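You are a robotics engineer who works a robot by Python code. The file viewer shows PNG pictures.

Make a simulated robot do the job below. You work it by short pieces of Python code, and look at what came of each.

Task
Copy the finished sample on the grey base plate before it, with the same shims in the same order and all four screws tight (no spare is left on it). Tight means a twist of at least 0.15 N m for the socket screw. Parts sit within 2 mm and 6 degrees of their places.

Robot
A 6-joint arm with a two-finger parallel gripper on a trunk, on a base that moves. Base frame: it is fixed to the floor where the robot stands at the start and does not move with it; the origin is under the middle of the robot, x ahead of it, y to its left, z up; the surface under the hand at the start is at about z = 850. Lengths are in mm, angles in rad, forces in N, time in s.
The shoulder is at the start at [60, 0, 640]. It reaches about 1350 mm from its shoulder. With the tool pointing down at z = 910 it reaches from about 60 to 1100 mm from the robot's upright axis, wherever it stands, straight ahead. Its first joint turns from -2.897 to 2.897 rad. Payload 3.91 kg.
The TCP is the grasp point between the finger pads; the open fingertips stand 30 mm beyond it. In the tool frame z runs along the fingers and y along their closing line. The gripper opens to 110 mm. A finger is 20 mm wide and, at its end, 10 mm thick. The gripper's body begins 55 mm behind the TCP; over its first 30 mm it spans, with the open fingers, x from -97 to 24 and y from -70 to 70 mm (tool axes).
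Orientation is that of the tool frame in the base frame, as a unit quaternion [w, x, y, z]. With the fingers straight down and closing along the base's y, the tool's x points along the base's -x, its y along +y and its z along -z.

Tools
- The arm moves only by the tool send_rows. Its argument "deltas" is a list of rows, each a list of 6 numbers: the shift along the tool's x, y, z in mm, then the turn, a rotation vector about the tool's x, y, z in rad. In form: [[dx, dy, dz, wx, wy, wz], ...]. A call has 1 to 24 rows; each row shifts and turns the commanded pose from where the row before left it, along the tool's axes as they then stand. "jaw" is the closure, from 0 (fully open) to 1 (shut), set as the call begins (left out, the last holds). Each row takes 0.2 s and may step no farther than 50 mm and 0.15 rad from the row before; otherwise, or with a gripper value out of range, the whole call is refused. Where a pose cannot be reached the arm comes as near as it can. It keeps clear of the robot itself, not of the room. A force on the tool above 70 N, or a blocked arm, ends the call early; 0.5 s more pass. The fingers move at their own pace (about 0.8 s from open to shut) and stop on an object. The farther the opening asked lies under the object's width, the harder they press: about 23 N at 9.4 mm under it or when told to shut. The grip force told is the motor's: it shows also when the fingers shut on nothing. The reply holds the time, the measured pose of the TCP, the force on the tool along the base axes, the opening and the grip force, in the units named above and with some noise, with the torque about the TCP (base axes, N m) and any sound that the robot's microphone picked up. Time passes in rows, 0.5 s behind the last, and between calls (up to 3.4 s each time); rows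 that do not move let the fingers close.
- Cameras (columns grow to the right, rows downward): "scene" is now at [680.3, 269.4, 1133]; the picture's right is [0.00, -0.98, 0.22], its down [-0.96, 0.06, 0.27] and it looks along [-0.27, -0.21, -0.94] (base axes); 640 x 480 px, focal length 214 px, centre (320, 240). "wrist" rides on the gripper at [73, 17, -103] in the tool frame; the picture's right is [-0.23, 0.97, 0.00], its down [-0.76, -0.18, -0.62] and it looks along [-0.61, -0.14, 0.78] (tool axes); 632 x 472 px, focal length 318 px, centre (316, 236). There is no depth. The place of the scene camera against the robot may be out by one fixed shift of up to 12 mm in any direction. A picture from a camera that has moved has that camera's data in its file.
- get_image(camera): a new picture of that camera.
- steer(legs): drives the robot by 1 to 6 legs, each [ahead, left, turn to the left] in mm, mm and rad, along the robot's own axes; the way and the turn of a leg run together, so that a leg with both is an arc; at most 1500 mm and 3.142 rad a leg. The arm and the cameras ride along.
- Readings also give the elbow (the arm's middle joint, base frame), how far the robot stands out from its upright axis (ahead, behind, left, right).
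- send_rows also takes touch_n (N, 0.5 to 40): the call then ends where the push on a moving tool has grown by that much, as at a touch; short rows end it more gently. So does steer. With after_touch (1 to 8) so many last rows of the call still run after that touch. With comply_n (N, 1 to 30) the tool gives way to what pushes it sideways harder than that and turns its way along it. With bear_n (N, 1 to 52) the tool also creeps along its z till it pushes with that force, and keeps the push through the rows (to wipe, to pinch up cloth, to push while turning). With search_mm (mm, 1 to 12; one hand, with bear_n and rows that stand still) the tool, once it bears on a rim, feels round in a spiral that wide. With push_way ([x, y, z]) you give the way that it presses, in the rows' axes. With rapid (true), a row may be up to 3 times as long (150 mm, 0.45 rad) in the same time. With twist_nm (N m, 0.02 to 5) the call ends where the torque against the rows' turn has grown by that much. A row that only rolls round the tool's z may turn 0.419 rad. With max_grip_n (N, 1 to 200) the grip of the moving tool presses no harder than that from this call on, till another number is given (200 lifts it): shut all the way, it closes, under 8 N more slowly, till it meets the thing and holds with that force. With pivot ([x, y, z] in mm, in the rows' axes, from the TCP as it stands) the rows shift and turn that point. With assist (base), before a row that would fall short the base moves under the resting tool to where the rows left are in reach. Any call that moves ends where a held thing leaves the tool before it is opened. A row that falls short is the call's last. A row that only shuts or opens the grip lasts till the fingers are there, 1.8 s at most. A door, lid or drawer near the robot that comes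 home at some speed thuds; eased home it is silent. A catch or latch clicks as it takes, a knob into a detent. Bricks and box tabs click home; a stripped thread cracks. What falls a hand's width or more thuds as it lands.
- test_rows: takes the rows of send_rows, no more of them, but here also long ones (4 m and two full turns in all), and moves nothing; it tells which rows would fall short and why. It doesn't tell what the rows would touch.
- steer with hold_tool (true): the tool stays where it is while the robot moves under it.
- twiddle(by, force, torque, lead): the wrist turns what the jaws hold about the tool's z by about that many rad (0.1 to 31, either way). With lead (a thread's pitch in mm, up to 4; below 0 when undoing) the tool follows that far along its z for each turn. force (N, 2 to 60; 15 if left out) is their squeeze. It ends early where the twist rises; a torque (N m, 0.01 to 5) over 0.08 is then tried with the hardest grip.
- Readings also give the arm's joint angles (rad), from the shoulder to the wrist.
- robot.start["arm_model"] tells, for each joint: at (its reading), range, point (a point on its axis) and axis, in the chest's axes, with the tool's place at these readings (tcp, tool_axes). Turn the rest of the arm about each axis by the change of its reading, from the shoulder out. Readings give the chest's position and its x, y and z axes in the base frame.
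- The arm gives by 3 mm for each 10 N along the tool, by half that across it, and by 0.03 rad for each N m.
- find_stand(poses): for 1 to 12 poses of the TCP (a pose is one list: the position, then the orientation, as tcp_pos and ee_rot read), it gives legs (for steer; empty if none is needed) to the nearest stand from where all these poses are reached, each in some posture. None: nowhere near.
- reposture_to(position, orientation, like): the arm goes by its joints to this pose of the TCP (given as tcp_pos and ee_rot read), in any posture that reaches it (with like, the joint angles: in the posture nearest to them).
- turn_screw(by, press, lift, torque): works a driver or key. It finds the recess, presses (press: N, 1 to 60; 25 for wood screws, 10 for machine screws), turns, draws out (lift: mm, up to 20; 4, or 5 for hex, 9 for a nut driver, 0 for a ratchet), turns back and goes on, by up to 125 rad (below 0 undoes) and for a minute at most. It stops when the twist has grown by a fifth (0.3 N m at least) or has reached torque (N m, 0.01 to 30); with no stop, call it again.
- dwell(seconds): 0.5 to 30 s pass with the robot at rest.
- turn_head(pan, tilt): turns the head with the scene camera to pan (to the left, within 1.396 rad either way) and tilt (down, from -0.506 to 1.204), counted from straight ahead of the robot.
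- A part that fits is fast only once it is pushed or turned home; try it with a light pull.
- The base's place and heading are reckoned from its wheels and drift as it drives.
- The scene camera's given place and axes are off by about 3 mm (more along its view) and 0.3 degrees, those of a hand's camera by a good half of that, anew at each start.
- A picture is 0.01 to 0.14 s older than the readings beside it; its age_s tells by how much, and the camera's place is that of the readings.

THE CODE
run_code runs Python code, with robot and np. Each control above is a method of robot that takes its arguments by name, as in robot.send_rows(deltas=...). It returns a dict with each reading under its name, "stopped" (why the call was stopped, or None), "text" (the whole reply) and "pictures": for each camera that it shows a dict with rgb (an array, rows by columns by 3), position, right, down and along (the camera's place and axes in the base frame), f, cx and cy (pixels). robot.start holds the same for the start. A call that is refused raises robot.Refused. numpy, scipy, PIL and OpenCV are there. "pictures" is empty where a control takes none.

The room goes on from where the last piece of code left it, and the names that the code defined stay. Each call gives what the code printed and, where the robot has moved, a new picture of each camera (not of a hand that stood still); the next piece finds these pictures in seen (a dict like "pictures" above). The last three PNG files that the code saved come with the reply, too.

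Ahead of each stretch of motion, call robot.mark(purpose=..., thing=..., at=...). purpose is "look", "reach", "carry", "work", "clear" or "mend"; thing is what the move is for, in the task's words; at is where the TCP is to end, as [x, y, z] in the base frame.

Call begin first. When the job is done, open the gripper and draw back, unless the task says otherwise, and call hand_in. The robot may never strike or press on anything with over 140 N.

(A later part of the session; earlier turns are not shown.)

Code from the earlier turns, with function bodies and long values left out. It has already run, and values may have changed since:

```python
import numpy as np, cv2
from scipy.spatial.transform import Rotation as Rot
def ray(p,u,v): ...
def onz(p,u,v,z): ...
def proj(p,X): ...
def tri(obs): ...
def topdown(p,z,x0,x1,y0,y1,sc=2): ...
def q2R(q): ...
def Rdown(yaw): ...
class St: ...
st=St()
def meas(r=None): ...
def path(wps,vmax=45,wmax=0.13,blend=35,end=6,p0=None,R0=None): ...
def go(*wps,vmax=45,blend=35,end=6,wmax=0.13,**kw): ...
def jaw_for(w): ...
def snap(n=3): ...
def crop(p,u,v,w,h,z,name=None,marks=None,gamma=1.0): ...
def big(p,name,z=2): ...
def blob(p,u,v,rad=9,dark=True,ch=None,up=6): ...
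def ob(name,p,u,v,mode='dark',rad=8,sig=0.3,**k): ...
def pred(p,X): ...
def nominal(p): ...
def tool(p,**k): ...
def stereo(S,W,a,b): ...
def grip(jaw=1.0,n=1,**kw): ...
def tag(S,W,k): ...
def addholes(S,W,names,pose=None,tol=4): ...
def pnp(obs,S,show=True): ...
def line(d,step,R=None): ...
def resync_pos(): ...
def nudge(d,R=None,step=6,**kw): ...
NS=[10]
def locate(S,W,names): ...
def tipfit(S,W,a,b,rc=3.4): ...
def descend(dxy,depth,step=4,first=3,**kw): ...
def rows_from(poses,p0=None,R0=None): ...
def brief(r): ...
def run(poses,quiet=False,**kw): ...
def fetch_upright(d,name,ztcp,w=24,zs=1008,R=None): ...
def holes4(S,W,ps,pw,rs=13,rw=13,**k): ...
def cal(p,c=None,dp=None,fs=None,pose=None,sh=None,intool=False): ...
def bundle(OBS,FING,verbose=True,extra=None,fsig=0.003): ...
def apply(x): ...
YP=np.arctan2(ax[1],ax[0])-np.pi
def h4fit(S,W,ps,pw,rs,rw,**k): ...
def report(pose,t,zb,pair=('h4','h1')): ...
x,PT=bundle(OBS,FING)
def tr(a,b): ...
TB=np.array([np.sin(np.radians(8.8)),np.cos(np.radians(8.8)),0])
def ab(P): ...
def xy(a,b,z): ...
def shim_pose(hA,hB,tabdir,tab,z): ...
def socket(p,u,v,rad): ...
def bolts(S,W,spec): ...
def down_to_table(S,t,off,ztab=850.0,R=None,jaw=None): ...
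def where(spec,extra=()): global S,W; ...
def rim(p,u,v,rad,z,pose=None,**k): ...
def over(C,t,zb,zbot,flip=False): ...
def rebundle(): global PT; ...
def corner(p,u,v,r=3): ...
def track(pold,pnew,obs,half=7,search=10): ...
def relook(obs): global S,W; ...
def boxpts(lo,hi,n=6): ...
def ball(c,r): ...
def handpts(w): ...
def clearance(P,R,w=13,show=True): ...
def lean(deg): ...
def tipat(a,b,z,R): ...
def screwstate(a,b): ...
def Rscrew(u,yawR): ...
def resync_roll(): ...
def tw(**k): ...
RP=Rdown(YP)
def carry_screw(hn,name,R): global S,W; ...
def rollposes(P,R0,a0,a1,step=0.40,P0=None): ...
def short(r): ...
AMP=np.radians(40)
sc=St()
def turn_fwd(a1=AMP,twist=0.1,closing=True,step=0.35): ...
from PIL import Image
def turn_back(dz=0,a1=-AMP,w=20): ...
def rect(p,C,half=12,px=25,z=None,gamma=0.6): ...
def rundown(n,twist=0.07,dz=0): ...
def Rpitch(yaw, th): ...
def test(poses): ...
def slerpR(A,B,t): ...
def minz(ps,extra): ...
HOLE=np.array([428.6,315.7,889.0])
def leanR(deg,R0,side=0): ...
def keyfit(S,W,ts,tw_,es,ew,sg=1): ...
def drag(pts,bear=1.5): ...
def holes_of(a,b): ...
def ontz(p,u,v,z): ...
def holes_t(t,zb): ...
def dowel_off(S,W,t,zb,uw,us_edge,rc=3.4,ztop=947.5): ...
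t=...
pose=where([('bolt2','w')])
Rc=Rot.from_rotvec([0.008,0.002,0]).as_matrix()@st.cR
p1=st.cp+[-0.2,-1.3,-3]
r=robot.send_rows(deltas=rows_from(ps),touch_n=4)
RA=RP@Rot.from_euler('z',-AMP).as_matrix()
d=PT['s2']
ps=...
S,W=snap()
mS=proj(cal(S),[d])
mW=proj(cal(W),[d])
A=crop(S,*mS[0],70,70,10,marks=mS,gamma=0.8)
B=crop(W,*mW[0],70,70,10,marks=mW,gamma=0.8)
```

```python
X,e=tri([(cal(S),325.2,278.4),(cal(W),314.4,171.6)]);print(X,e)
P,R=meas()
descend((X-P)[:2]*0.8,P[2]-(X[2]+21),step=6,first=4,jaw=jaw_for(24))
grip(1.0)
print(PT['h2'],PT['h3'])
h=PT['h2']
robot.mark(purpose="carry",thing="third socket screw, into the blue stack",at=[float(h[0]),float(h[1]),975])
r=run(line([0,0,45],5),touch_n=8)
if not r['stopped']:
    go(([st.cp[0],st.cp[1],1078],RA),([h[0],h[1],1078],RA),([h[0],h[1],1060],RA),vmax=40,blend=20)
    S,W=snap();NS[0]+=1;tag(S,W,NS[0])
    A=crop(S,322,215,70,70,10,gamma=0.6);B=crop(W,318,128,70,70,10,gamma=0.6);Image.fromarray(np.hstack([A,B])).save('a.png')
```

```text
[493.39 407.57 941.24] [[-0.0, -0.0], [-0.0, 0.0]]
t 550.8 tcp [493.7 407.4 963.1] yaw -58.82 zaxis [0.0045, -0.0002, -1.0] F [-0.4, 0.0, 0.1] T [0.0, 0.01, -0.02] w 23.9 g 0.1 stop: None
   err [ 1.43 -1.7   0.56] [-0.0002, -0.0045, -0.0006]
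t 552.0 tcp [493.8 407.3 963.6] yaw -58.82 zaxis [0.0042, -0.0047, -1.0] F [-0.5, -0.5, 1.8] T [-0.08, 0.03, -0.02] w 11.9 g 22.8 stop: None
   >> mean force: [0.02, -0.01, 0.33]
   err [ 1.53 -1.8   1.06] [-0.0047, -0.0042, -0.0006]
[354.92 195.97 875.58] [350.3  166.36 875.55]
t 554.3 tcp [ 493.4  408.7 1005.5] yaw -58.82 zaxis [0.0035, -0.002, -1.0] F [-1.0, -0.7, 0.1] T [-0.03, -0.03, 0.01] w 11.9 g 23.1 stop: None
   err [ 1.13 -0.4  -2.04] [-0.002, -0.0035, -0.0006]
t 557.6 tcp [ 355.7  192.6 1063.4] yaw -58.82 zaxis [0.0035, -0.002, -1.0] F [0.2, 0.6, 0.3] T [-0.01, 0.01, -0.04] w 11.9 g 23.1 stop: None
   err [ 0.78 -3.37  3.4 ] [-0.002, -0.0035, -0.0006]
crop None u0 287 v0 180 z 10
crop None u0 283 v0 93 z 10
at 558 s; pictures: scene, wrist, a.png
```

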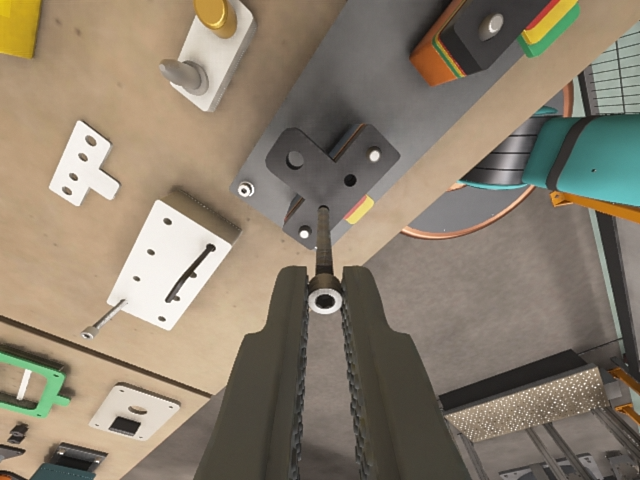

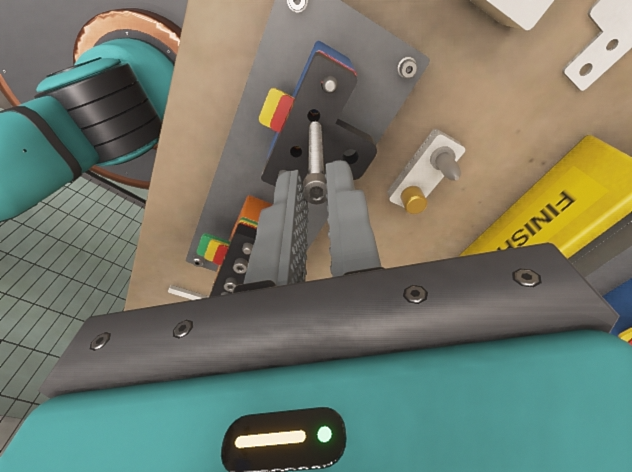

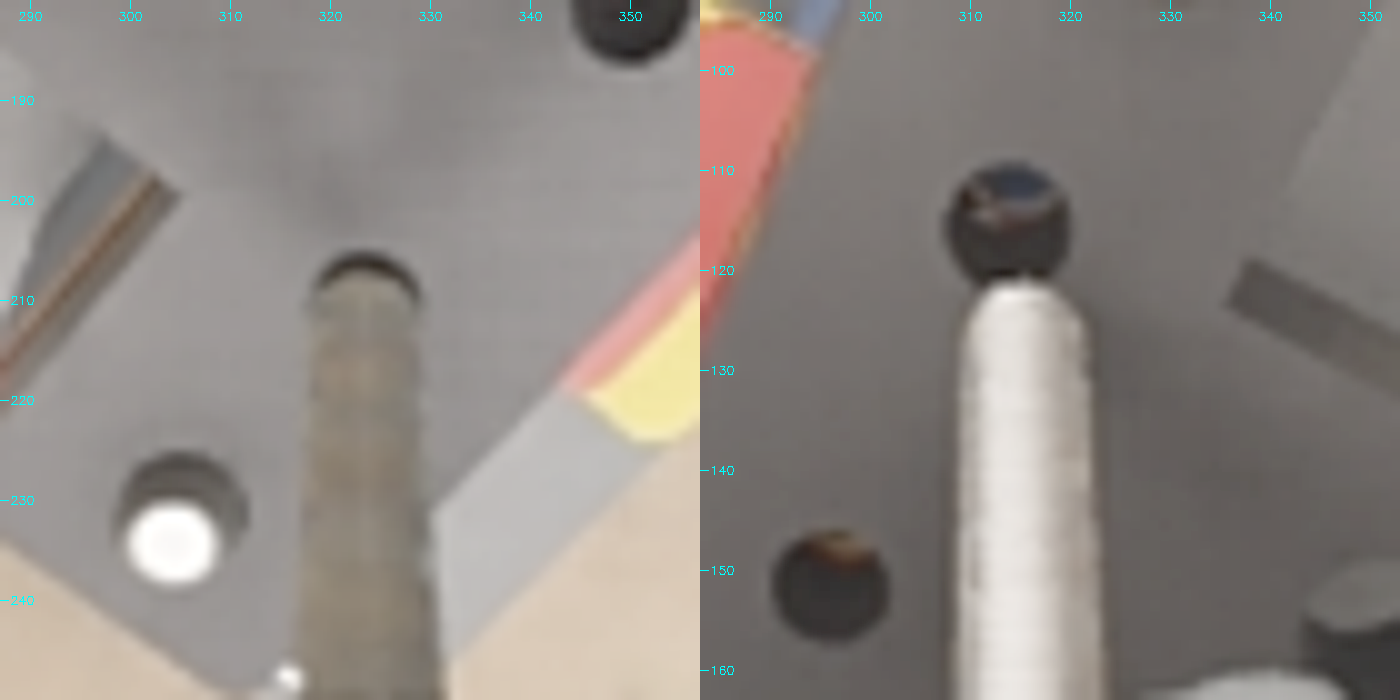

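```python
tp=tipfit(S,W,(323.3,207.6),(314.7,120.7),3.0)
Ht,e=tri([(tool(S),323.3,210.4),(tool(W),313.9,115.7)]);print('hole',Ht,e)
bs=blob(S,325,301,rad=12);bw=blob(W,316,192,rad=9);print(bs,bw)
hd,e=tri([(tool(S),bs[0],bs[1]),(tool(W),bw[0],bw[1])]);print('head',hd,e)
P,R=meas();ax=R@(tp-hd)/np.linalg.norm(tp-hd);print('axis',np.round(ax,4).tolist(),np.linalg.norm(tp-hd),'hole w',P+R@Ht,'tip w',P+R@tp)
A=crop(S,325,296,50,50,10,gamma=0.6,marks=[bs[:2]]);B=crop(W,316,190,50,50,10,gamma=0.6,marks=[bw[:2]]);Image.fromarray(np.hstack([A,B])).save('a.png')
```

```text
tip [  0.49  -0.61 111.63] [ 0.26  0.03  0.24 -0.03]
hole [  3.53  -0.62 122.02] [[0.0, 0.0], [0.0, -0.0]]
(np.float64(325.0450869041473), np.float64(301.50359232490104), array([19.29, 14.22])) (np.float64(316.0883951168677), np.float64(194.67027690933452), array([18.8 , 17.17]))
head [-0.33 -0.09 21.56] [[0.5, 0.1], [0.4, -0.1]]
axis [-0.0062, 0.0029, -1.0] 90.08056333186222 hole w [353.77 195.06 941.37] tip w [355.31 192.48 951.76]
crop None u0 300 v0 271 z 10
crop None u0 291 v0 165 z 10
at 558 s; pictures: a.png
```

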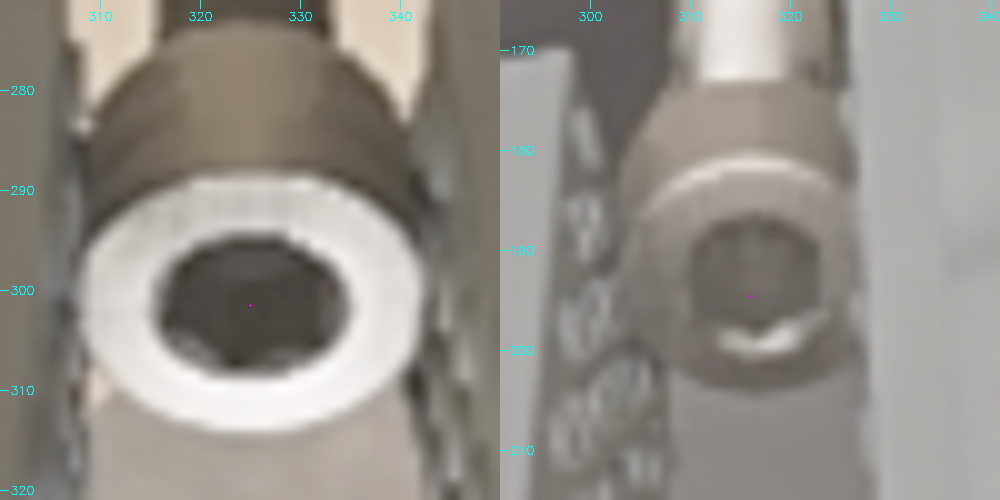

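```python
Hw=P+R@Ht;e=(Hw-(P+R@tp))[:2]
nudge([e[0]*0.8,e[1]*0.8,-5],step=3)
P,R=meas();e=(Hw-(P+R@tp))[:2];print(e,(P+R@tp)[2])
descend(e*0.7 if np.linalg.norm(e)>0.7 else [0,0],92,step=4.5,first=2,touch_n=8)
P,R=meas();print('tip',P+R@tp,'head',P+R@hd)
```

```text
t 558.6 tcp [ 353.8  196.9 1057.3] yaw -58.82 zaxis [0.0035, -0.002, -1.0] F [0.3, 0.8, -0.2] T [0.0, -0.04, -0.02] w 11.9 g 23.2 stop: None
   err [ 0.11 -1.14  2.3 ] [-0.002, -0.0035, -0.0006]
[ 0.36 -1.72] 945.6635623431874
t 563.2 tcp [355.1 195.3 975.4] yaw -58.72 zaxis [0.0035, -0.002, -1.0] F [-0.7, 2.6, -0.7] T [0.05, -0.03, -0.01] w 11.9 g 22.3 stop: stopped in row 21: the force on the tool changed by as much as was asked; the commanded pose now lies on the row's line, as far along as the tool got
   err [0. 0. 0.] [-0.002, -0.0035, 0.0012]
tip [354.71 195.18 863.76] head [355.27 194.92 953.84]
at 563 s; pictures: scene, wrist
```

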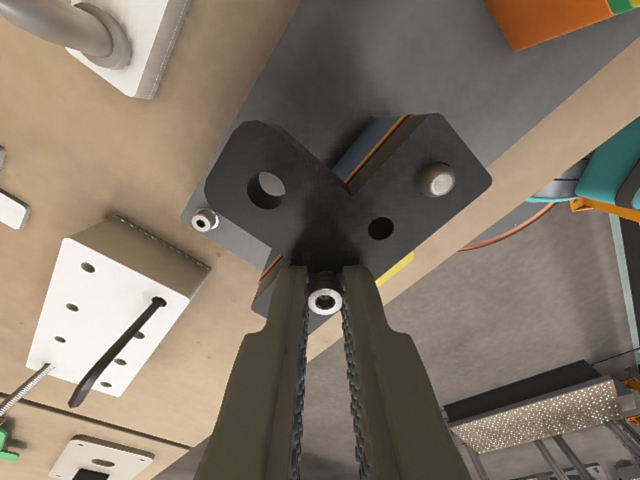

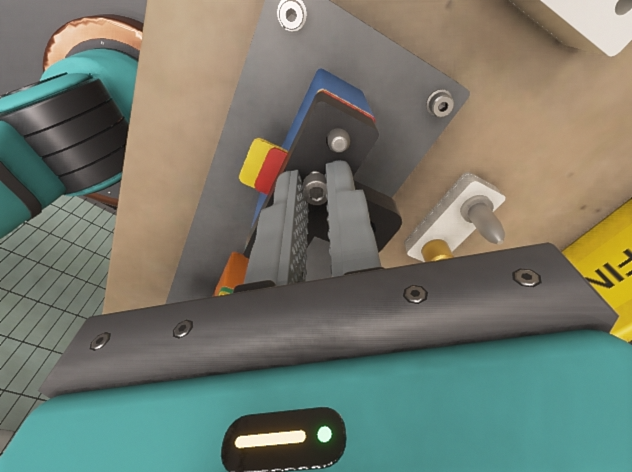

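```python
robot.mark(purpose="work",thing="third socket screw, starting its thread",at=[float(x) for x in st.cp])
sc.R0=RP.copy();sc.a=-AMP;sc.turned=0
nudge([0,0,-1.0],quiet=True);sc.P=st.cp.copy()
turn_fwd(twist=0.1,closing=False)
print(st.last["joints allow a turn about the tool's z of"])
d=PT['s1']
robot.mark(purpose="reach",thing="fourth socket screw",at=[float(d[0]),float(d[1]),962])
ps=[(st.cp.copy(),st.cR.copy())]+path([([st.cp[0],st.cp[1],1004],st.cR),([d[0],d[1],1004],RA),([d[0],d[1],980],RA)],vmax=45,blend=18)
print([np.round(ab(P)).astype(int).tolist() for P,R in ps])
run(ps,jaw=jaw_for(24))
S,W=snap();NS[0]+=1;tag(S,W,NS[0])
mS=proj(cal(S),[d]);mW=proj(cal(W),[d])
A=crop(S,*mS[0],70,70,10,marks=mS,gamma=0.8);B=crop(W,*mW[0],70,70,10,marks=mW,gamma=0.8);Image.fromarray(np.hstack([A,B])).save('a.png')
```

```text
t 564.8 [354.8 195.4 975.1] yaw -138.7 F [1.9, 0.7, -1.0] Tz -0.01 w 11.9 
[0.0, -5.934]
[[321, 247, 974], [321, 247, 985], [324, 255, 1003], [332, 276, 1004], [341, 300, 1004], [350, 325, 1004], [359, 349, 1004], [368, 373, 1004], [377, 397, 1004], [386, 421, 1004], [395, 445, 1004], [404, 469, 1004], [413, 493, 1004], [420, 512, 1004], [425, 526, 1000], [426, 528, 986], [426, 528, 980]]
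t 569.6 tcp [500.6 458.3 980.9] yaw -58.82 zaxis [0.0025, -0.0037, -1.0] F [0.3, -0.1, 0.8] T [0.0, -0.01, 0.0] w 23.8 g 0.0 stop: None
   err [-0.89  1.91  0.9 ] [-0.0037, -0.0025, -0.0006]
crop None u0 290 v0 232 z 10
crop None u0 282 v0 144 z 10
at 570 s; pictures: scene, wrist, a.png
```

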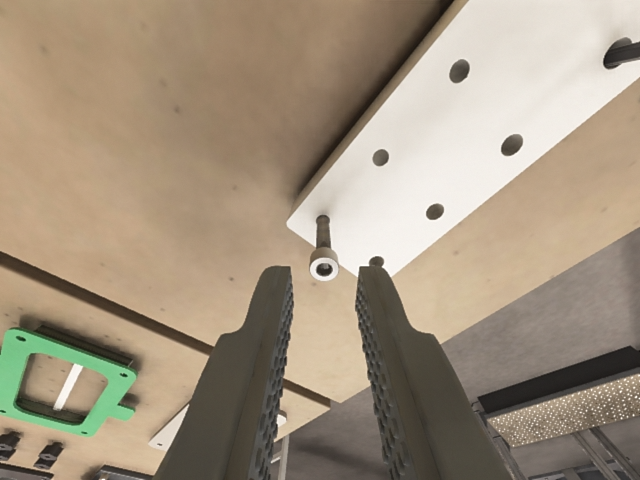

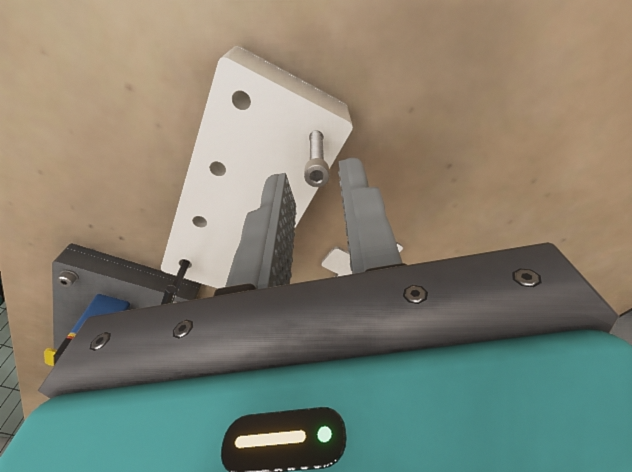

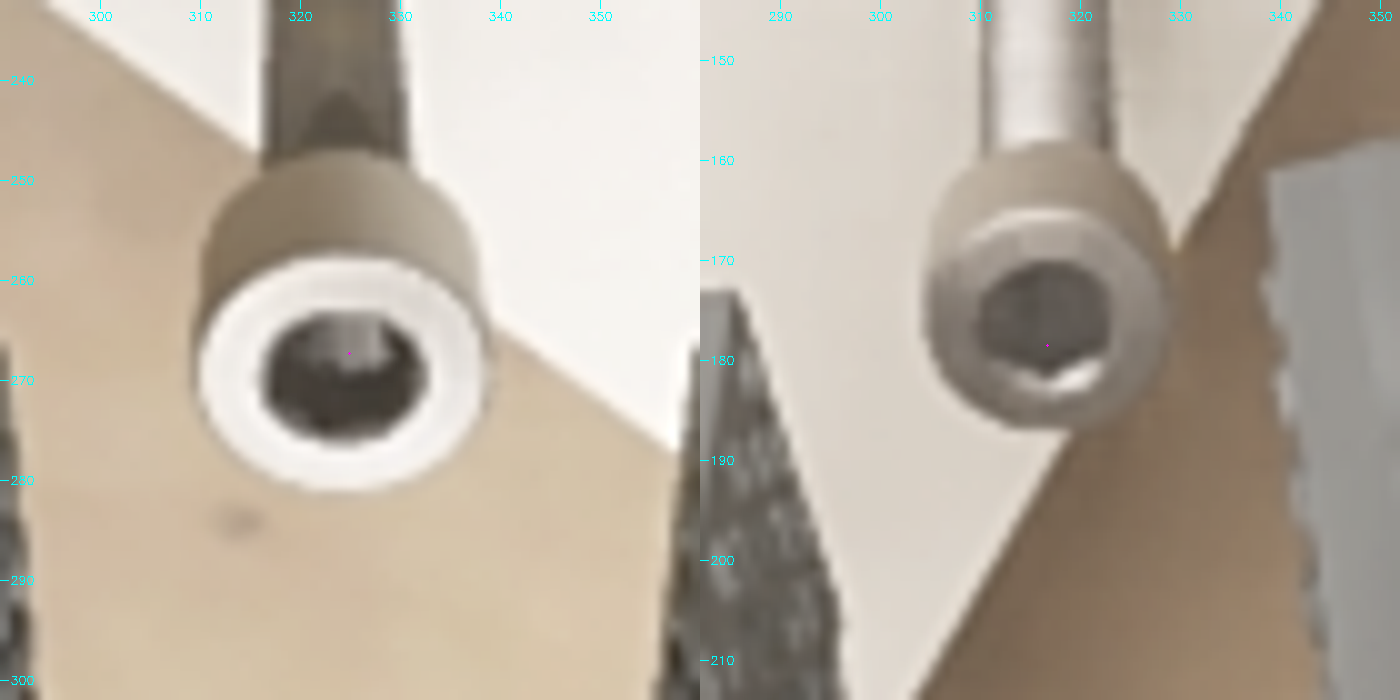

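```python
X,e=tri([(cal(S),324.2,269.5),(cal(W),316.6,176.0)]);print(X,e)
P,R=meas()
descend((X-P)[:2]*0.8,P[2]-(X[2]+21),step=6,first=4)
grip(1.0)
h=PT['h3']
robot.mark(purpose="carry",thing="fourth socket screw, into the blue stack",at=[float(h[0]),float(h[1]),975])
r=run(line([0,0,45],5),touch_n=8)
if not r['stopped']:
    go(([st.cp[0],st.cp[1],1085],RA),([h[0],h[1],1085],RA),([h[0],h[1],1060],RA),vmax=40,blend=18)
    S,W=snap();NS[0]+=1;tag(S,W,NS[0])
    A=crop(S,322,215,70,70,10,gamma=0.6);B=crop(W,318,128,70,70,10,gamma=0.6);Image.fromarray(np.hstack([A,B])).save('a.png')
    A=crop(S,325,296,50,50,10,gamma=0.6);B=crop(W,316,190,50,50,10,gamma=0.6);Image.fromarray(np.hstack([A,B])).save('b.png')
```

```text
[501.03 457.66 940.78] [[0.1, 0.0], [0.1, -0.0]]
t 570.9 tcp [500.9 455.  962.7] yaw -58.82 zaxis [0.0025, -0.0037, -1.0] F [0.0, 0.0, -0.1] T [0.0, -0.01, -0.06] w 23.8 g 0.0 stop: None
   err [-0.94 -0.88  1.82] [-0.0037, -0.0025, -0.0006]
t 571.6 tcp [500.7 454.6 962.9] yaw -58.82 zaxis [0.0015, -0.0054, -1.0] F [-0.7, 0.0, 0.9] T [0.01, 0.02, 0.01] w 12.0 g 22.7 stop: None
   >> mean force: [-0.12, 0.03, 0.27]
   err [-1.14 -1.28  2.02] [-0.0054, -0.0015, -0.0006]
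t 573.9 tcp [ 501.9  456.3 1003.9] yaw -58.82 zaxis [0.0015, -0.0054, -1.0] F [0.7, 0.4, -0.1] T [0.02, -0.02, -0.01] w 12.0 g 23.2 stop: None
   err [ 0.06  0.42 -1.98] [-0.0054, -0.0015, -0.0006]
t 577.6 tcp [ 347.7  165.2 1060.6] yaw -58.82 zaxis [0.0025, -0.0037, -1.0] F [0.5, -0.4, -0.1] T [0.01, 0.03, 0.02] w 12.0 g 23.0 stop: None
   err [-2.6  -1.16  0.6 ] [-0.0037, -0.0025, -0.0006]
crop None u0 287 v0 180 z 10
crop None u0 283 v0 93 z 10
crop None u0 300 v0 271 z 10
crop None u0 291 v0 165 z 10
at 578 s; pictures: scene, wrist, a.png, b.png
```

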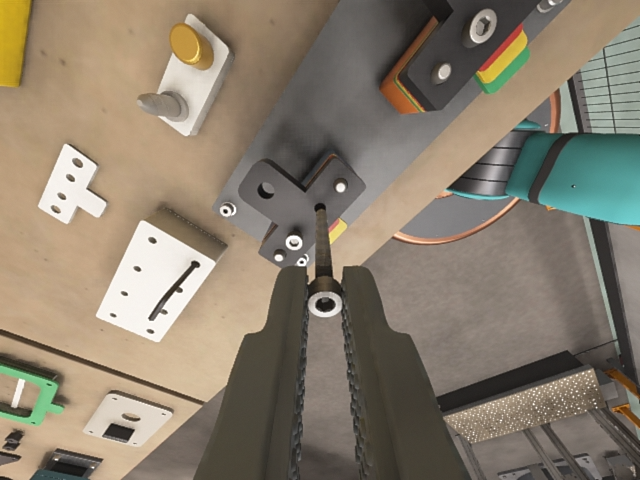

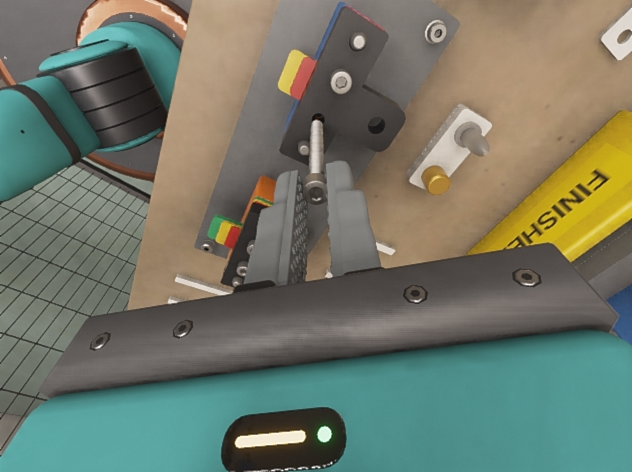

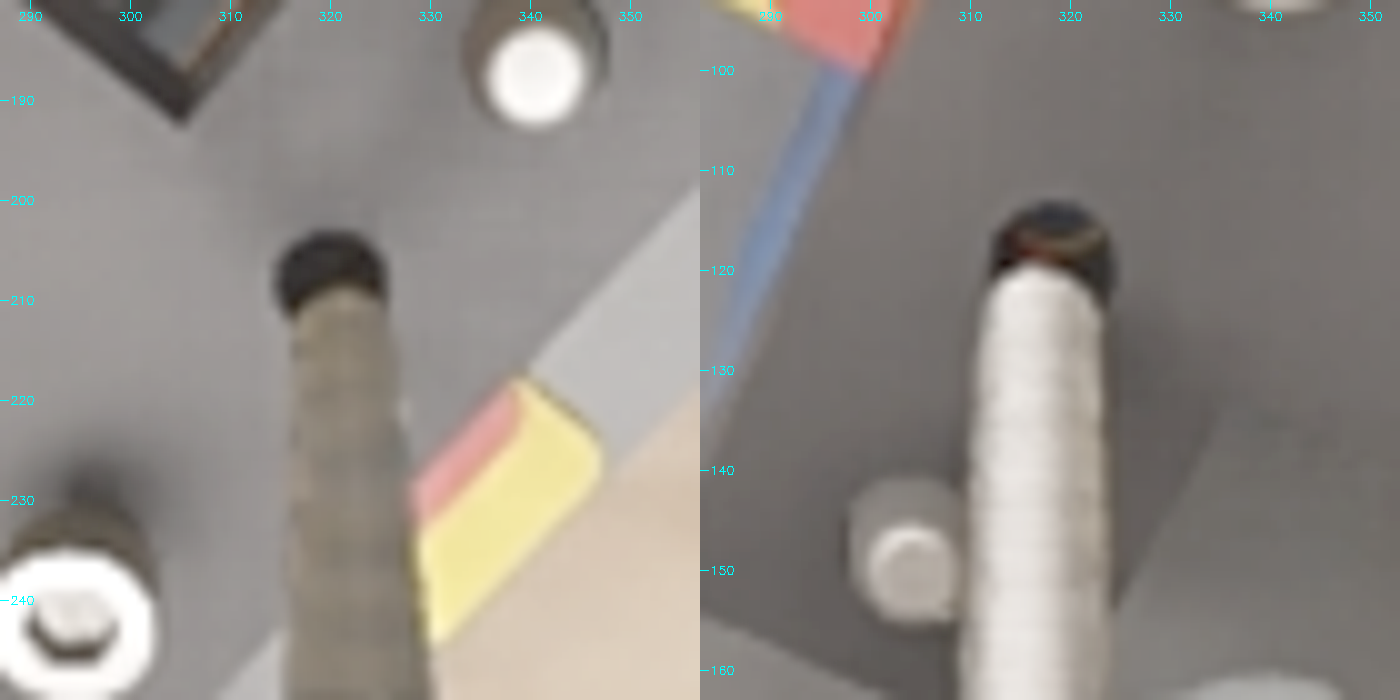

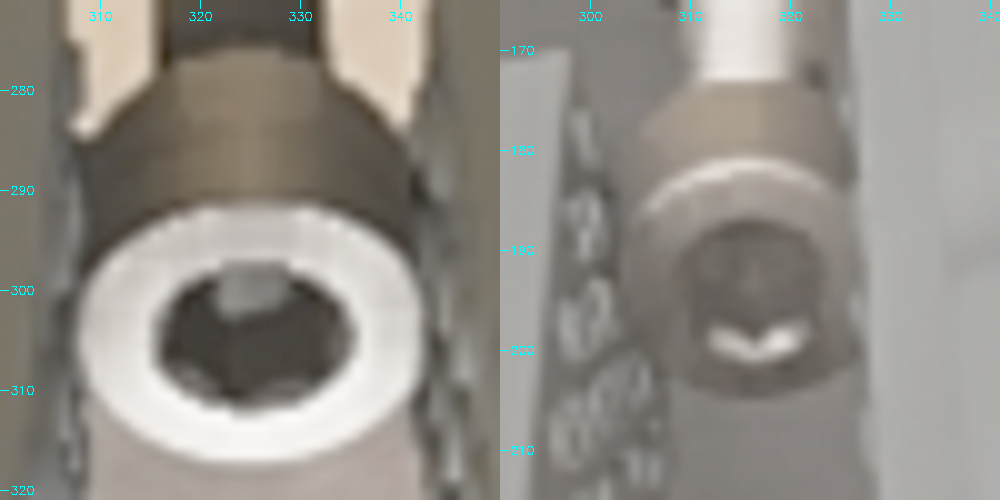

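```python
tp=tipfit(S,W,(321.4,208.5),(316.7,119.3),3.0)
Ht,e=tri([(tool(S),320.2,208.2),(tool(W),318.4,119.4)]);print('hole',Ht,e)
hd,e=tri([(tool(S),325.2,304.5),(tool(W),316,193.5)]);print('head',hd,e)
P,R=meas();ax=R@(tp-hd)/np.linalg.norm(tp-hd);print('axis',np.round(ax,4).tolist(),np.linalg.norm(tp-hd),'hole w',P+R@Ht,'tip w',P+R@tp)
Hw=P+R@Ht;e=(Hw-(P+R@tp))[:2]
nudge([e[0]*0.8,e[1]*0.8,-3.5],step=3)
P,R=meas();e=(Hw-(P+R@tp))[:2];print(e,(P+R@tp)[2])
descend(e*0.7 if np.linalg.norm(e)>0.7 else [0,0],92,step=4.5,first=2,touch_n=8)
P,R=meas();print('tip',P+R@tp,'head',P+R@hd)
```

```text
tip [  1.13   0.84 111.56] [ 0.12  0.01  0.11 -0.02]
hole [  0.97   1.9  119.99] [[-0.1, -0.0], [-0.2, 0.0]]
head [ 0.58 -0.04 21.06] [[0.2, 0.0], [0.2, -0.0]]
axis [0.0077, 0.0065, -0.9999] 90.51019589258559 hole w [349.12 166.57 940.61] tip w [348.11 166.18 949.03]
t 578.4 tcp [ 348.2  167.7 1057.1] yaw -58.82 zaxis [0.0025, -0.0037, -1.0] F [-1.0, -0.3, -0.3] T [0.01, -0.04, -0.02] w 12.0 g 23.4 stop: None
   err [-2.91  1.03  0.6 ] [-0.0037, -0.0025, -0.0006]
[ 0.51 -2.12] 945.5334350331151
t 583.2 tcp [351.3 165.2 975.1] yaw -58.82 zaxis [-0.0002, -0.0045, -1.0] F [-2.8, -0.2, -0.8] T [0.03, -0.01, 0.02] w 12.0 g 22.4 stop: stopped in row 21: the force on the tool changed by as much as was asked; the commanded pose now lies on the row's line, as far along as the tool got
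   err [0. 0. 0.] [-0.0045, 0.0002, -0.0006]
tip [351.41 166.1  863.53] head [350.96 165.58 954.04]
at 583 s; pictures: scene, wrist
```

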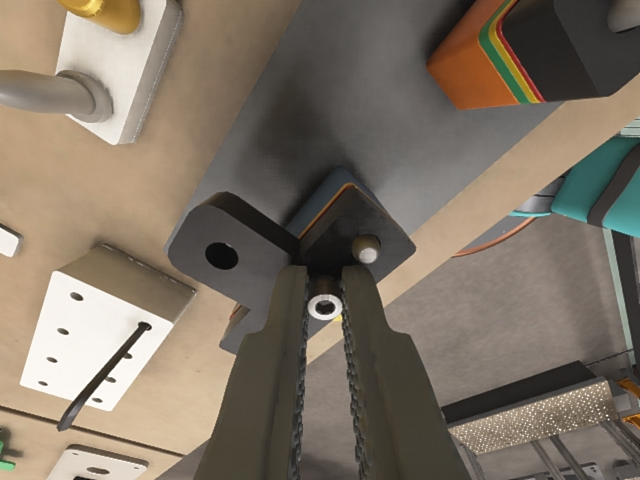

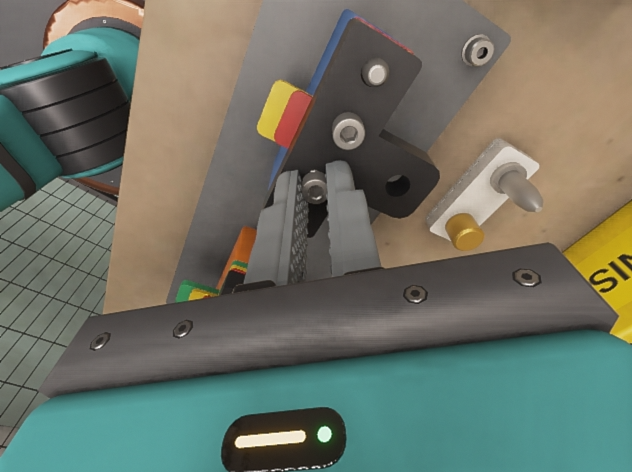

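```python
robot.mark(purpose="work",thing="fourth socket screw, starting its thread",at=[float(x) for x in st.cp])
sc.R0=RP.copy();sc.a=-AMP;sc.turned=0
nudge([-0.5,0,-1.0],quiet=True);sc.P=st.cp.copy()
turn_fwd(twist=0.1,closing=False)
Rg=Rpitch(YP,np.radians(-5.2))
ktop=np.r_[HOLE[:2]-TB[:2]*1.5,853]-Rg[:,2]*93
Phov=ktop-Rg[:,2]*44
robot.mark(purpose="reach",thing="hex key, from behind at its bend",at=[float(x) for x in ktop+Rg[:,2]*15])
ps=[(st.cp.copy(),st.cR.copy())]+path([([st.cp[0],st.cp[1],1003],st.cR),([Phov[0],Phov[1],1003],Rg),(Phov,Rg)],vmax=45,blend=16)
print([np.round(ab(P)).astype(int).tolist() for P,R in ps])
run(ps,jaw=jaw_for(24))
S,W=snap();NS[0]+=1;tag(S,W,NS[0])
crop(S,320,260,140,140,7,'a.png',gamma=0.7);crop(W,316,145,100,100,9,'b.png',gamma=0.8);
```

```text
t 584.8 [349.6 165.7 973.8] yaw -139.2 F [-5.9, -2.4, 2.1] Tz 0.0 w 12.0 
[[321, 217, 974], [321, 217, 985], [324, 226, 1003], [333, 252, 1003], [342, 282, 1003], [351, 311, 1003], [360, 341, 1003], [368, 364, 1003], [373, 381, 1003], [375, 388, 995], [375, 388, 989]]
t 588.9 tcp [428.8 327.7 988.3] yaw -98.91 zaxis [-0.0077, -0.0986, -0.9951] F [-0.6, 0.5, -0.5] T [-0.02, -0.03, -0.01] w 24.1 g 0.1 stop: None
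   err [-1.47  1.21 -1.14] [-0.0091, -0.0064, -0.0022]
crop a.png u0 250 v0 190 z 7
crop b.png u0 266 v0 95 z 9
at 589 s; pictures: scene, wrist, a.png, b.png
```

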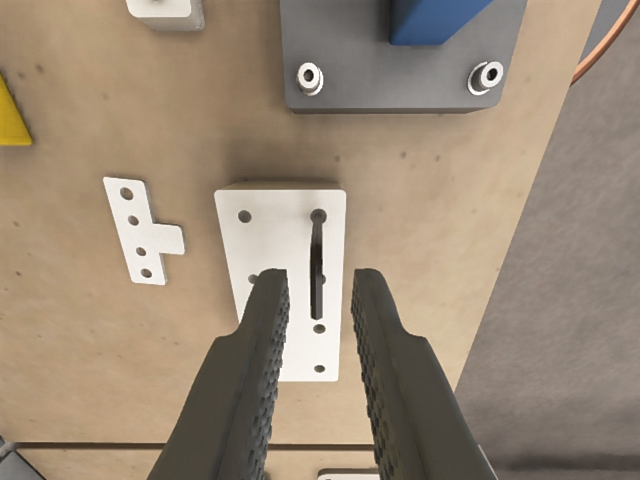

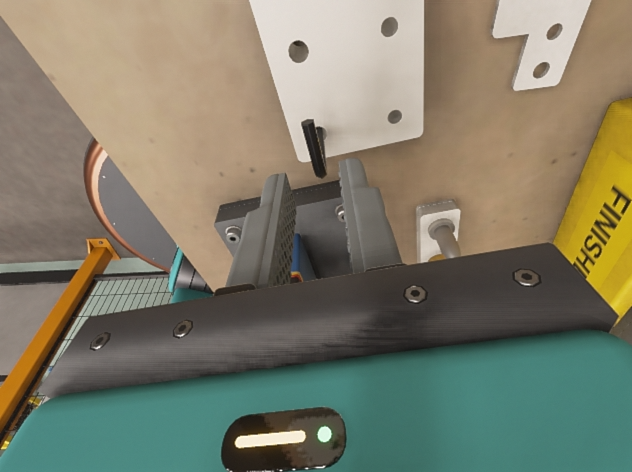

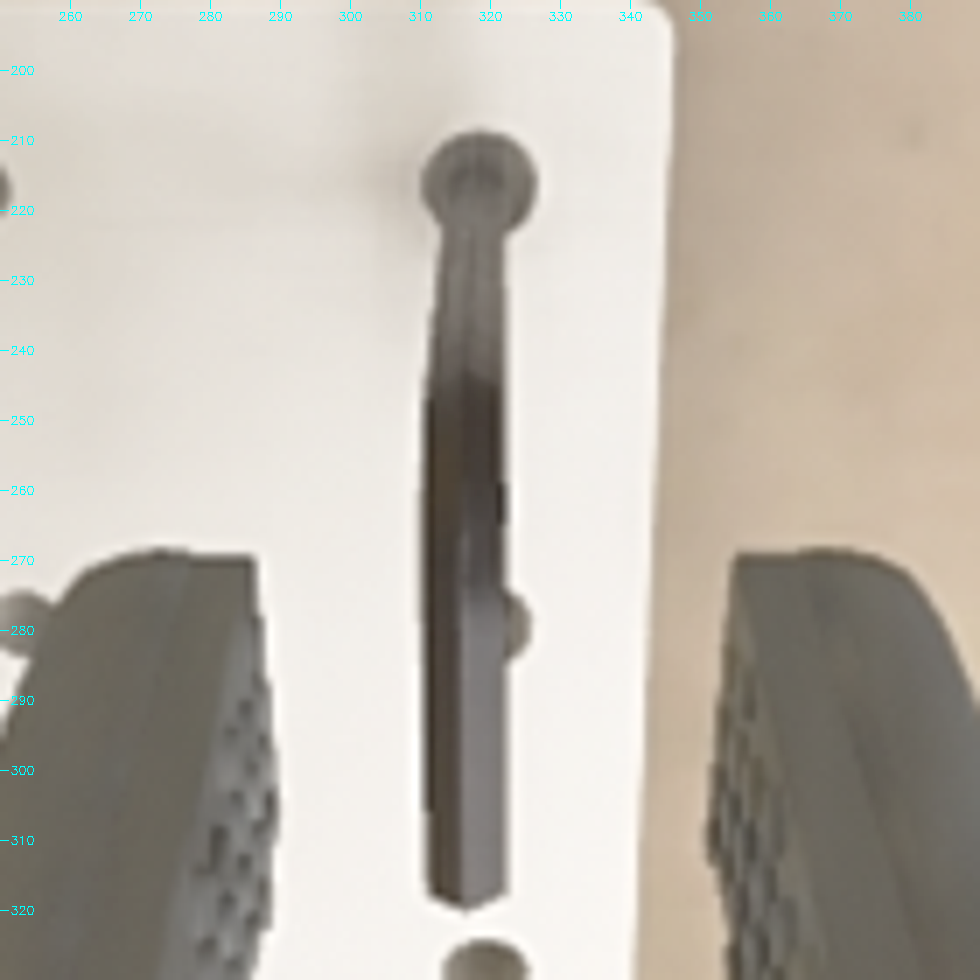

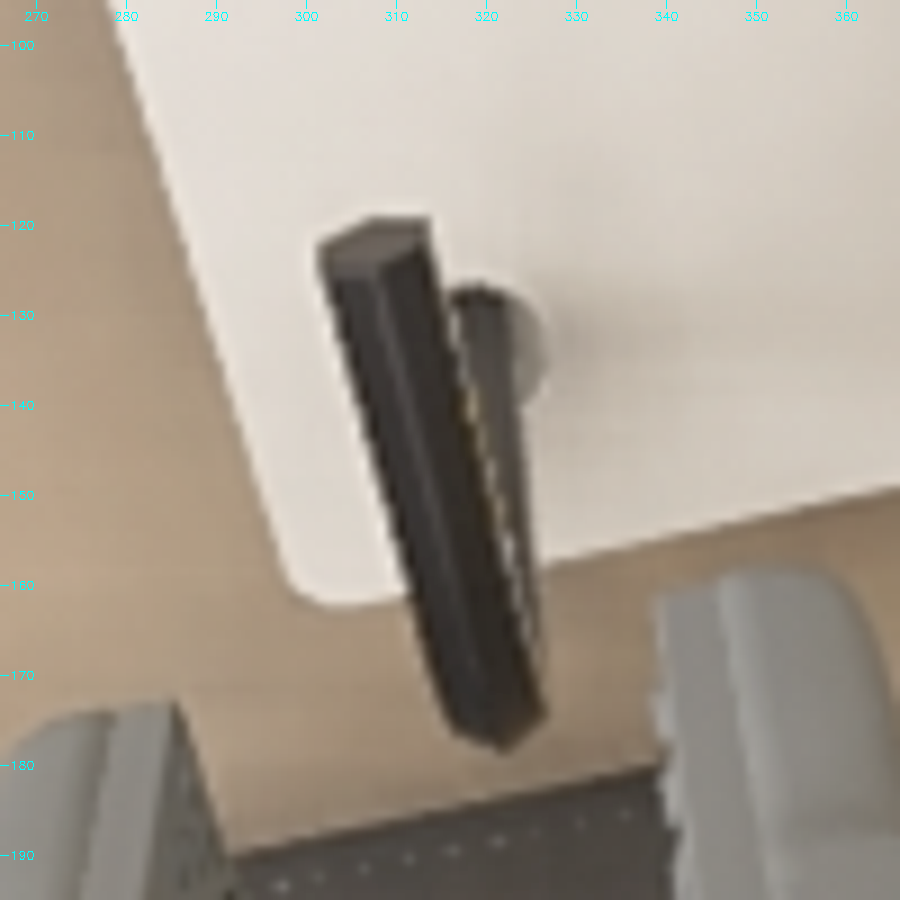

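```python
E,e=tri([(tool(S),316.4,320.2),(tool(W),307.3,126.0)]);print('end',E,e)
Hh,e=tri([(tool(S),318.5,216.2),(tool(W),319.3,134.3)]);print('hole',Hh,e)
P,R=meas();print('world end',ab(P+R@E),'hole',ab(P+R@Hh))
# inner ridge meets the rim at the wrist pixel (319,127)
o,d=ray(tool(W),319.2,126.6);dn=R.T@[0,0,-1.];s=((Hh-o)@dn)/(d@dn);rim=o+d*s;print('rim',rim,rim-Hh)
o,d=ray(tool(S),318.5,208.6);s=((Hh-o)@dn)/(d@dn);print('rim near',o+d*s-Hh)
o,d=ray(tool(W),321.8,178.8);print(o+d*(E[2]+3-o[2])/d[2])
x_h=rim[0]-3.46;x0=E[0]-32.5;ph=np.arctan2(x_h-x0,rim[2]-E[2]);print('x0',x0,'xh',x_h,'tilt in tool',np.degrees(ph),'hand',np.degrees(np.arccos(-R[2,2])))
```

```text
end [26.23  1.98 37.39] [[0.2, 0.0], [0.3, -0.0]]
hole [-2.05  1.56 99.85] [[-0.3, -0.0], [-0.3, 0.0]]
world end [375.95 411.85 948.52] hole [375.91 377.55 889.16]
rim [ 3.09  2.83 99.35] [ 5.14  1.28 -0.5 ]
rim near [-5.2  -0.21  0.51]
[-2.9   2.2  40.39]
x0 -6.274432615307116 xh -0.36676210644458873 tilt in tool 5.447083007772123 hand 5.675072545625966
at 589 s; pictures: none, as the robot has not moved
```

```python
Rg=Rot.from_rotvec(-0.6*Rot.from_matrix(R@st.cR.T).as_rotvec()).as_matrix()@Rpitch(YP,np.radians(-0.6))
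Ax=P+R@[-0.37,1.8,99.35];Rt=Rpitch(YP,np.radians(-0.6))
Pg=Ax-Rt[:,2]*(Ax[2]-934.5);print(Pg)
Pc=Pg-(P-st.cp)*0.5
run(path([(Pc+[0,0,32],Rg),(Pc,Rg)],vmax=14,blend=8))
P,R=meas();print('key axis in tool',R.T@(Ax-P))
S,W=snap();NS[0]+=1;tag(S,W,NS[0])
crop(S,320,350,260,260,4,'a.png',gamma=0.7);crop(W,316,180,140,140,7,'b.png',gamma=0.7);
```

```text
[429.68 316.8  844.48]
   (rotation resynced)
t 591.4 tcp [432.  321.1 920. ] yaw -98.92 zaxis [0.0002, 0.0028, -1.0] F [-1.6, 1.6, 5.6] T [-0.02, -0.01, 0.03] w 23.1 g 0.1 stop: stopped in row 10: the force on the tool passed its limit at 77 N (the readings are from after the stop); the commanded pose is now the measured one
   >> stops so far: 1, the hardest at 77 N
   err [0. 0. 0.] [0.0, 0.0, 0.0]
key axis in tool [-4.22 -1.62 30.5 ]
crop a.png u0 190 v0 220 z 4
crop b.png u0 246 v0 110 z 7
at 591 s; hardest force stop 77 N; pictures: scene, wrist, a.png, b.png
```

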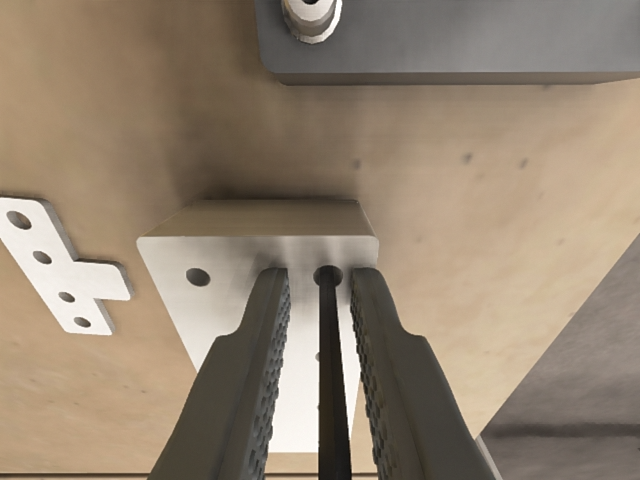

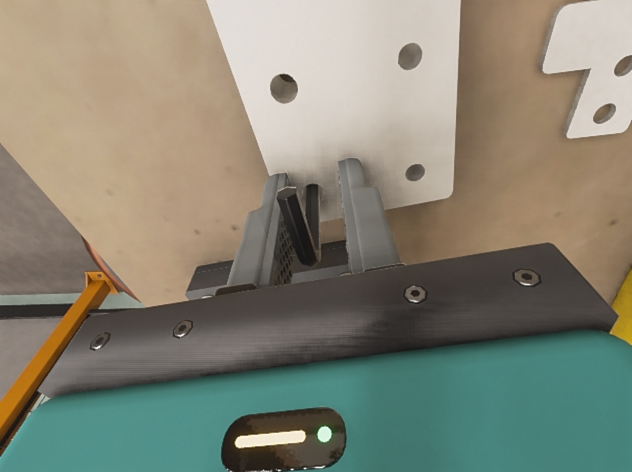

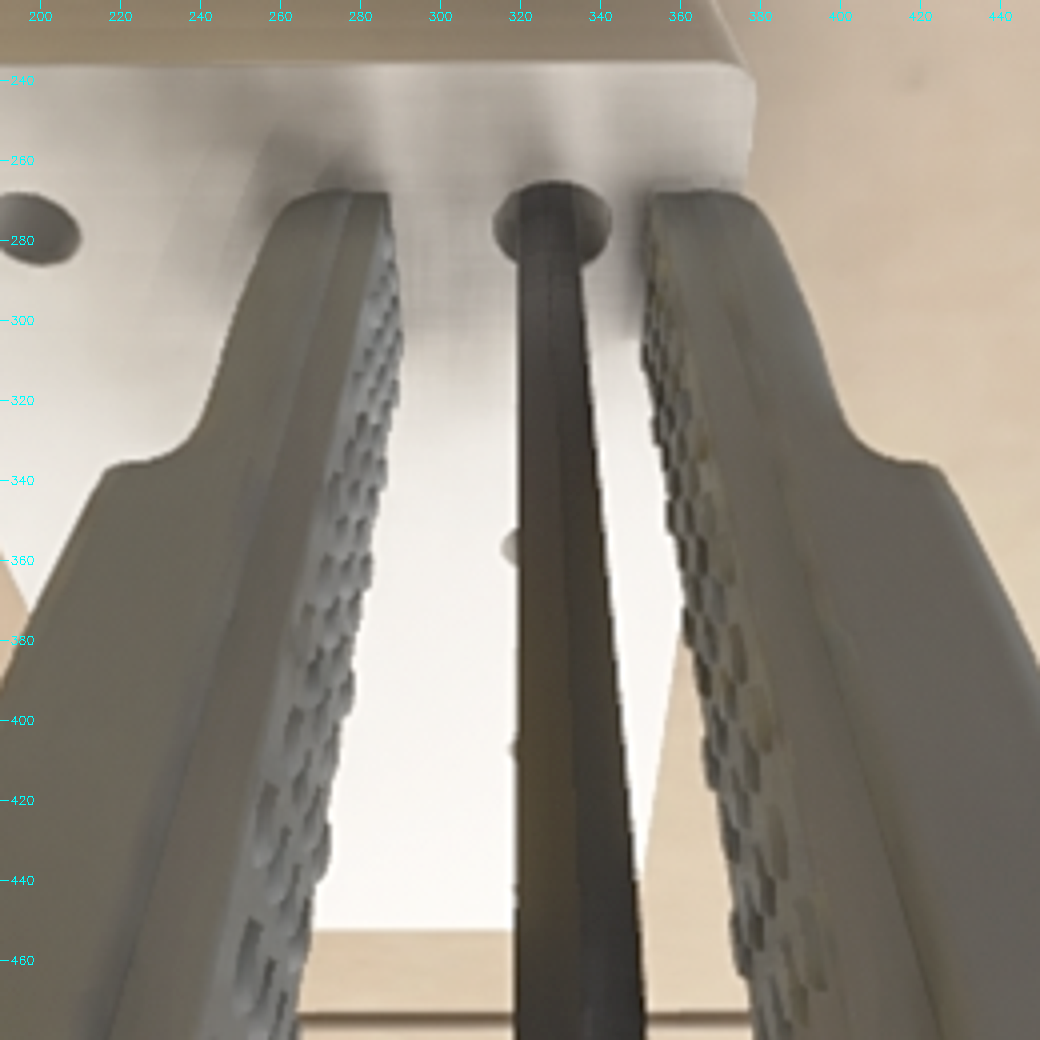

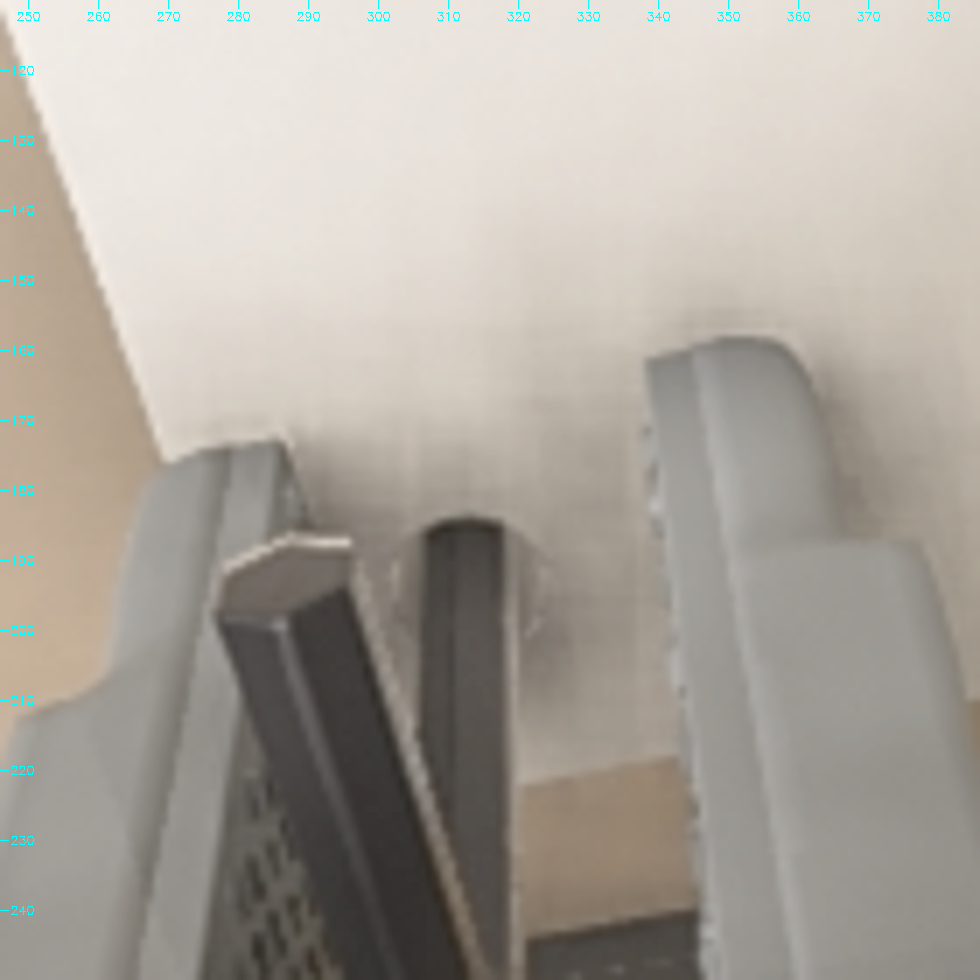

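```python
Hh,e=tri([(tool(S),328.2,276.6),(tool(W),313.0,195.8)]);print('hole',Hh,e,P+R@Hh)
E=ontz(W,286.0,199.3,P[2]-948.5);print('E',E,ab(P+R@E))
b=blob(S,198,277,rad=15);print('s4',onz(cal(S),b[0],b[1],889),PT['s4'])
b=blob(W,284,88,rad=19);print('d3',onz(cal(W),b[0],b[1],889),PT['d3'])
o,d=ray(tool(W),312.5,183.4);rim=o+d*(Hh[2]-o[2])/d[2];print('rim',rim)
x_h=rim[0]-3.46;x0=E[0]-32.5;ph=np.arctan2(x_h-x0,rim[2]-E[2]);print('x0',x0,'xh',x_h,'tilt in tool',np.degrees(ph),'hand',R[:,2])
crop(W,316,235,100,100,9,'b.png',gamma=0.7);
```

```text
hole [-5.58 -2.95 29.96] [[0.3, 0.0], [0.2, -0.0]] [428.23 316.13 890.03]
E [ 29.69  -2.25 -28.5 ] [375.61 413.03 948.58]
s4 [477.89 309.42 889.  ] [478.49 308.29 940.74]
d3 [436.07 366.25 889.  ] [436.39 365.27 943.12]
rim [ 1.25 -1.67 29.96]
x0 -2.8055290360009337 xh -2.2146244449704318 tilt in tool 0.5791232113430711 hand [ 0.  0. -1.]
crop b.png u0 266 v0 185 z 9
at 591 s; pictures: b.png
```

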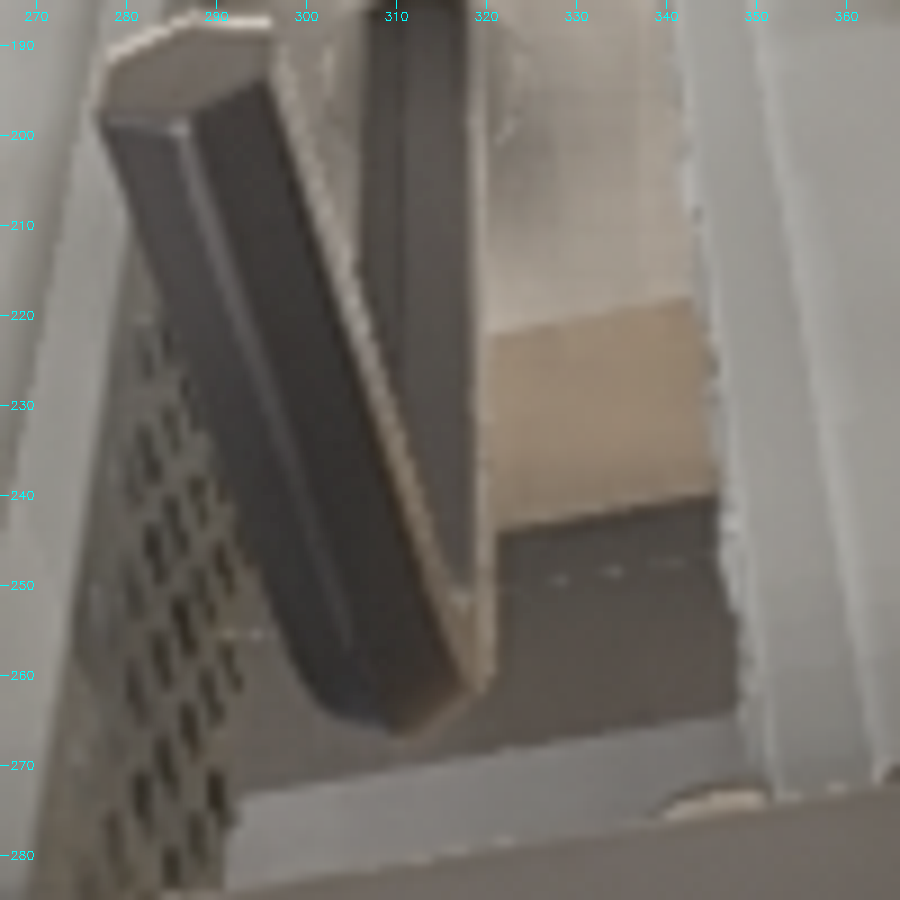

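```python
st.cp,st.cR=meas();P,R=meas()
Rg=R@Rot.from_euler('y',np.radians(-0.6)).as_matrix()
Pg=P+R@[-2.5,-2.5,-14.5];print(Pg)
assert 930<Pg[2]<940
robot.mark(purpose="mend",thing="hex key, back to the right height for the grip",at=[float(x) for x in Pg])
run([(P+[0,0,4],R),(P*0.4+Pg*0.6+[0,0,1],Rg),(Pg,Rg),(Pg,Rg)])
print('axis in tool',meas()[1].T@(Pg-meas()[0]))
```

```text
[429.14 318.98 934.49]
t 592.6 tcp [430.  317.7 935.1] yaw -98.92 zaxis [-0.0022, -0.0098, -1.0] F [-0.3, -0.6, -0.1] T [0.03, 0.0, 0.0] w 24.0 g 0.0 stop: None
   >> stops so far: 1, the hardest at 77 N
   err [ 0.86 -1.28  0.61] [-0.0022, 0.0008, -0.0]
axis in tool [ 1.13 -1.05  0.6 ]
at 593 s; pictures: scene, wrist
```

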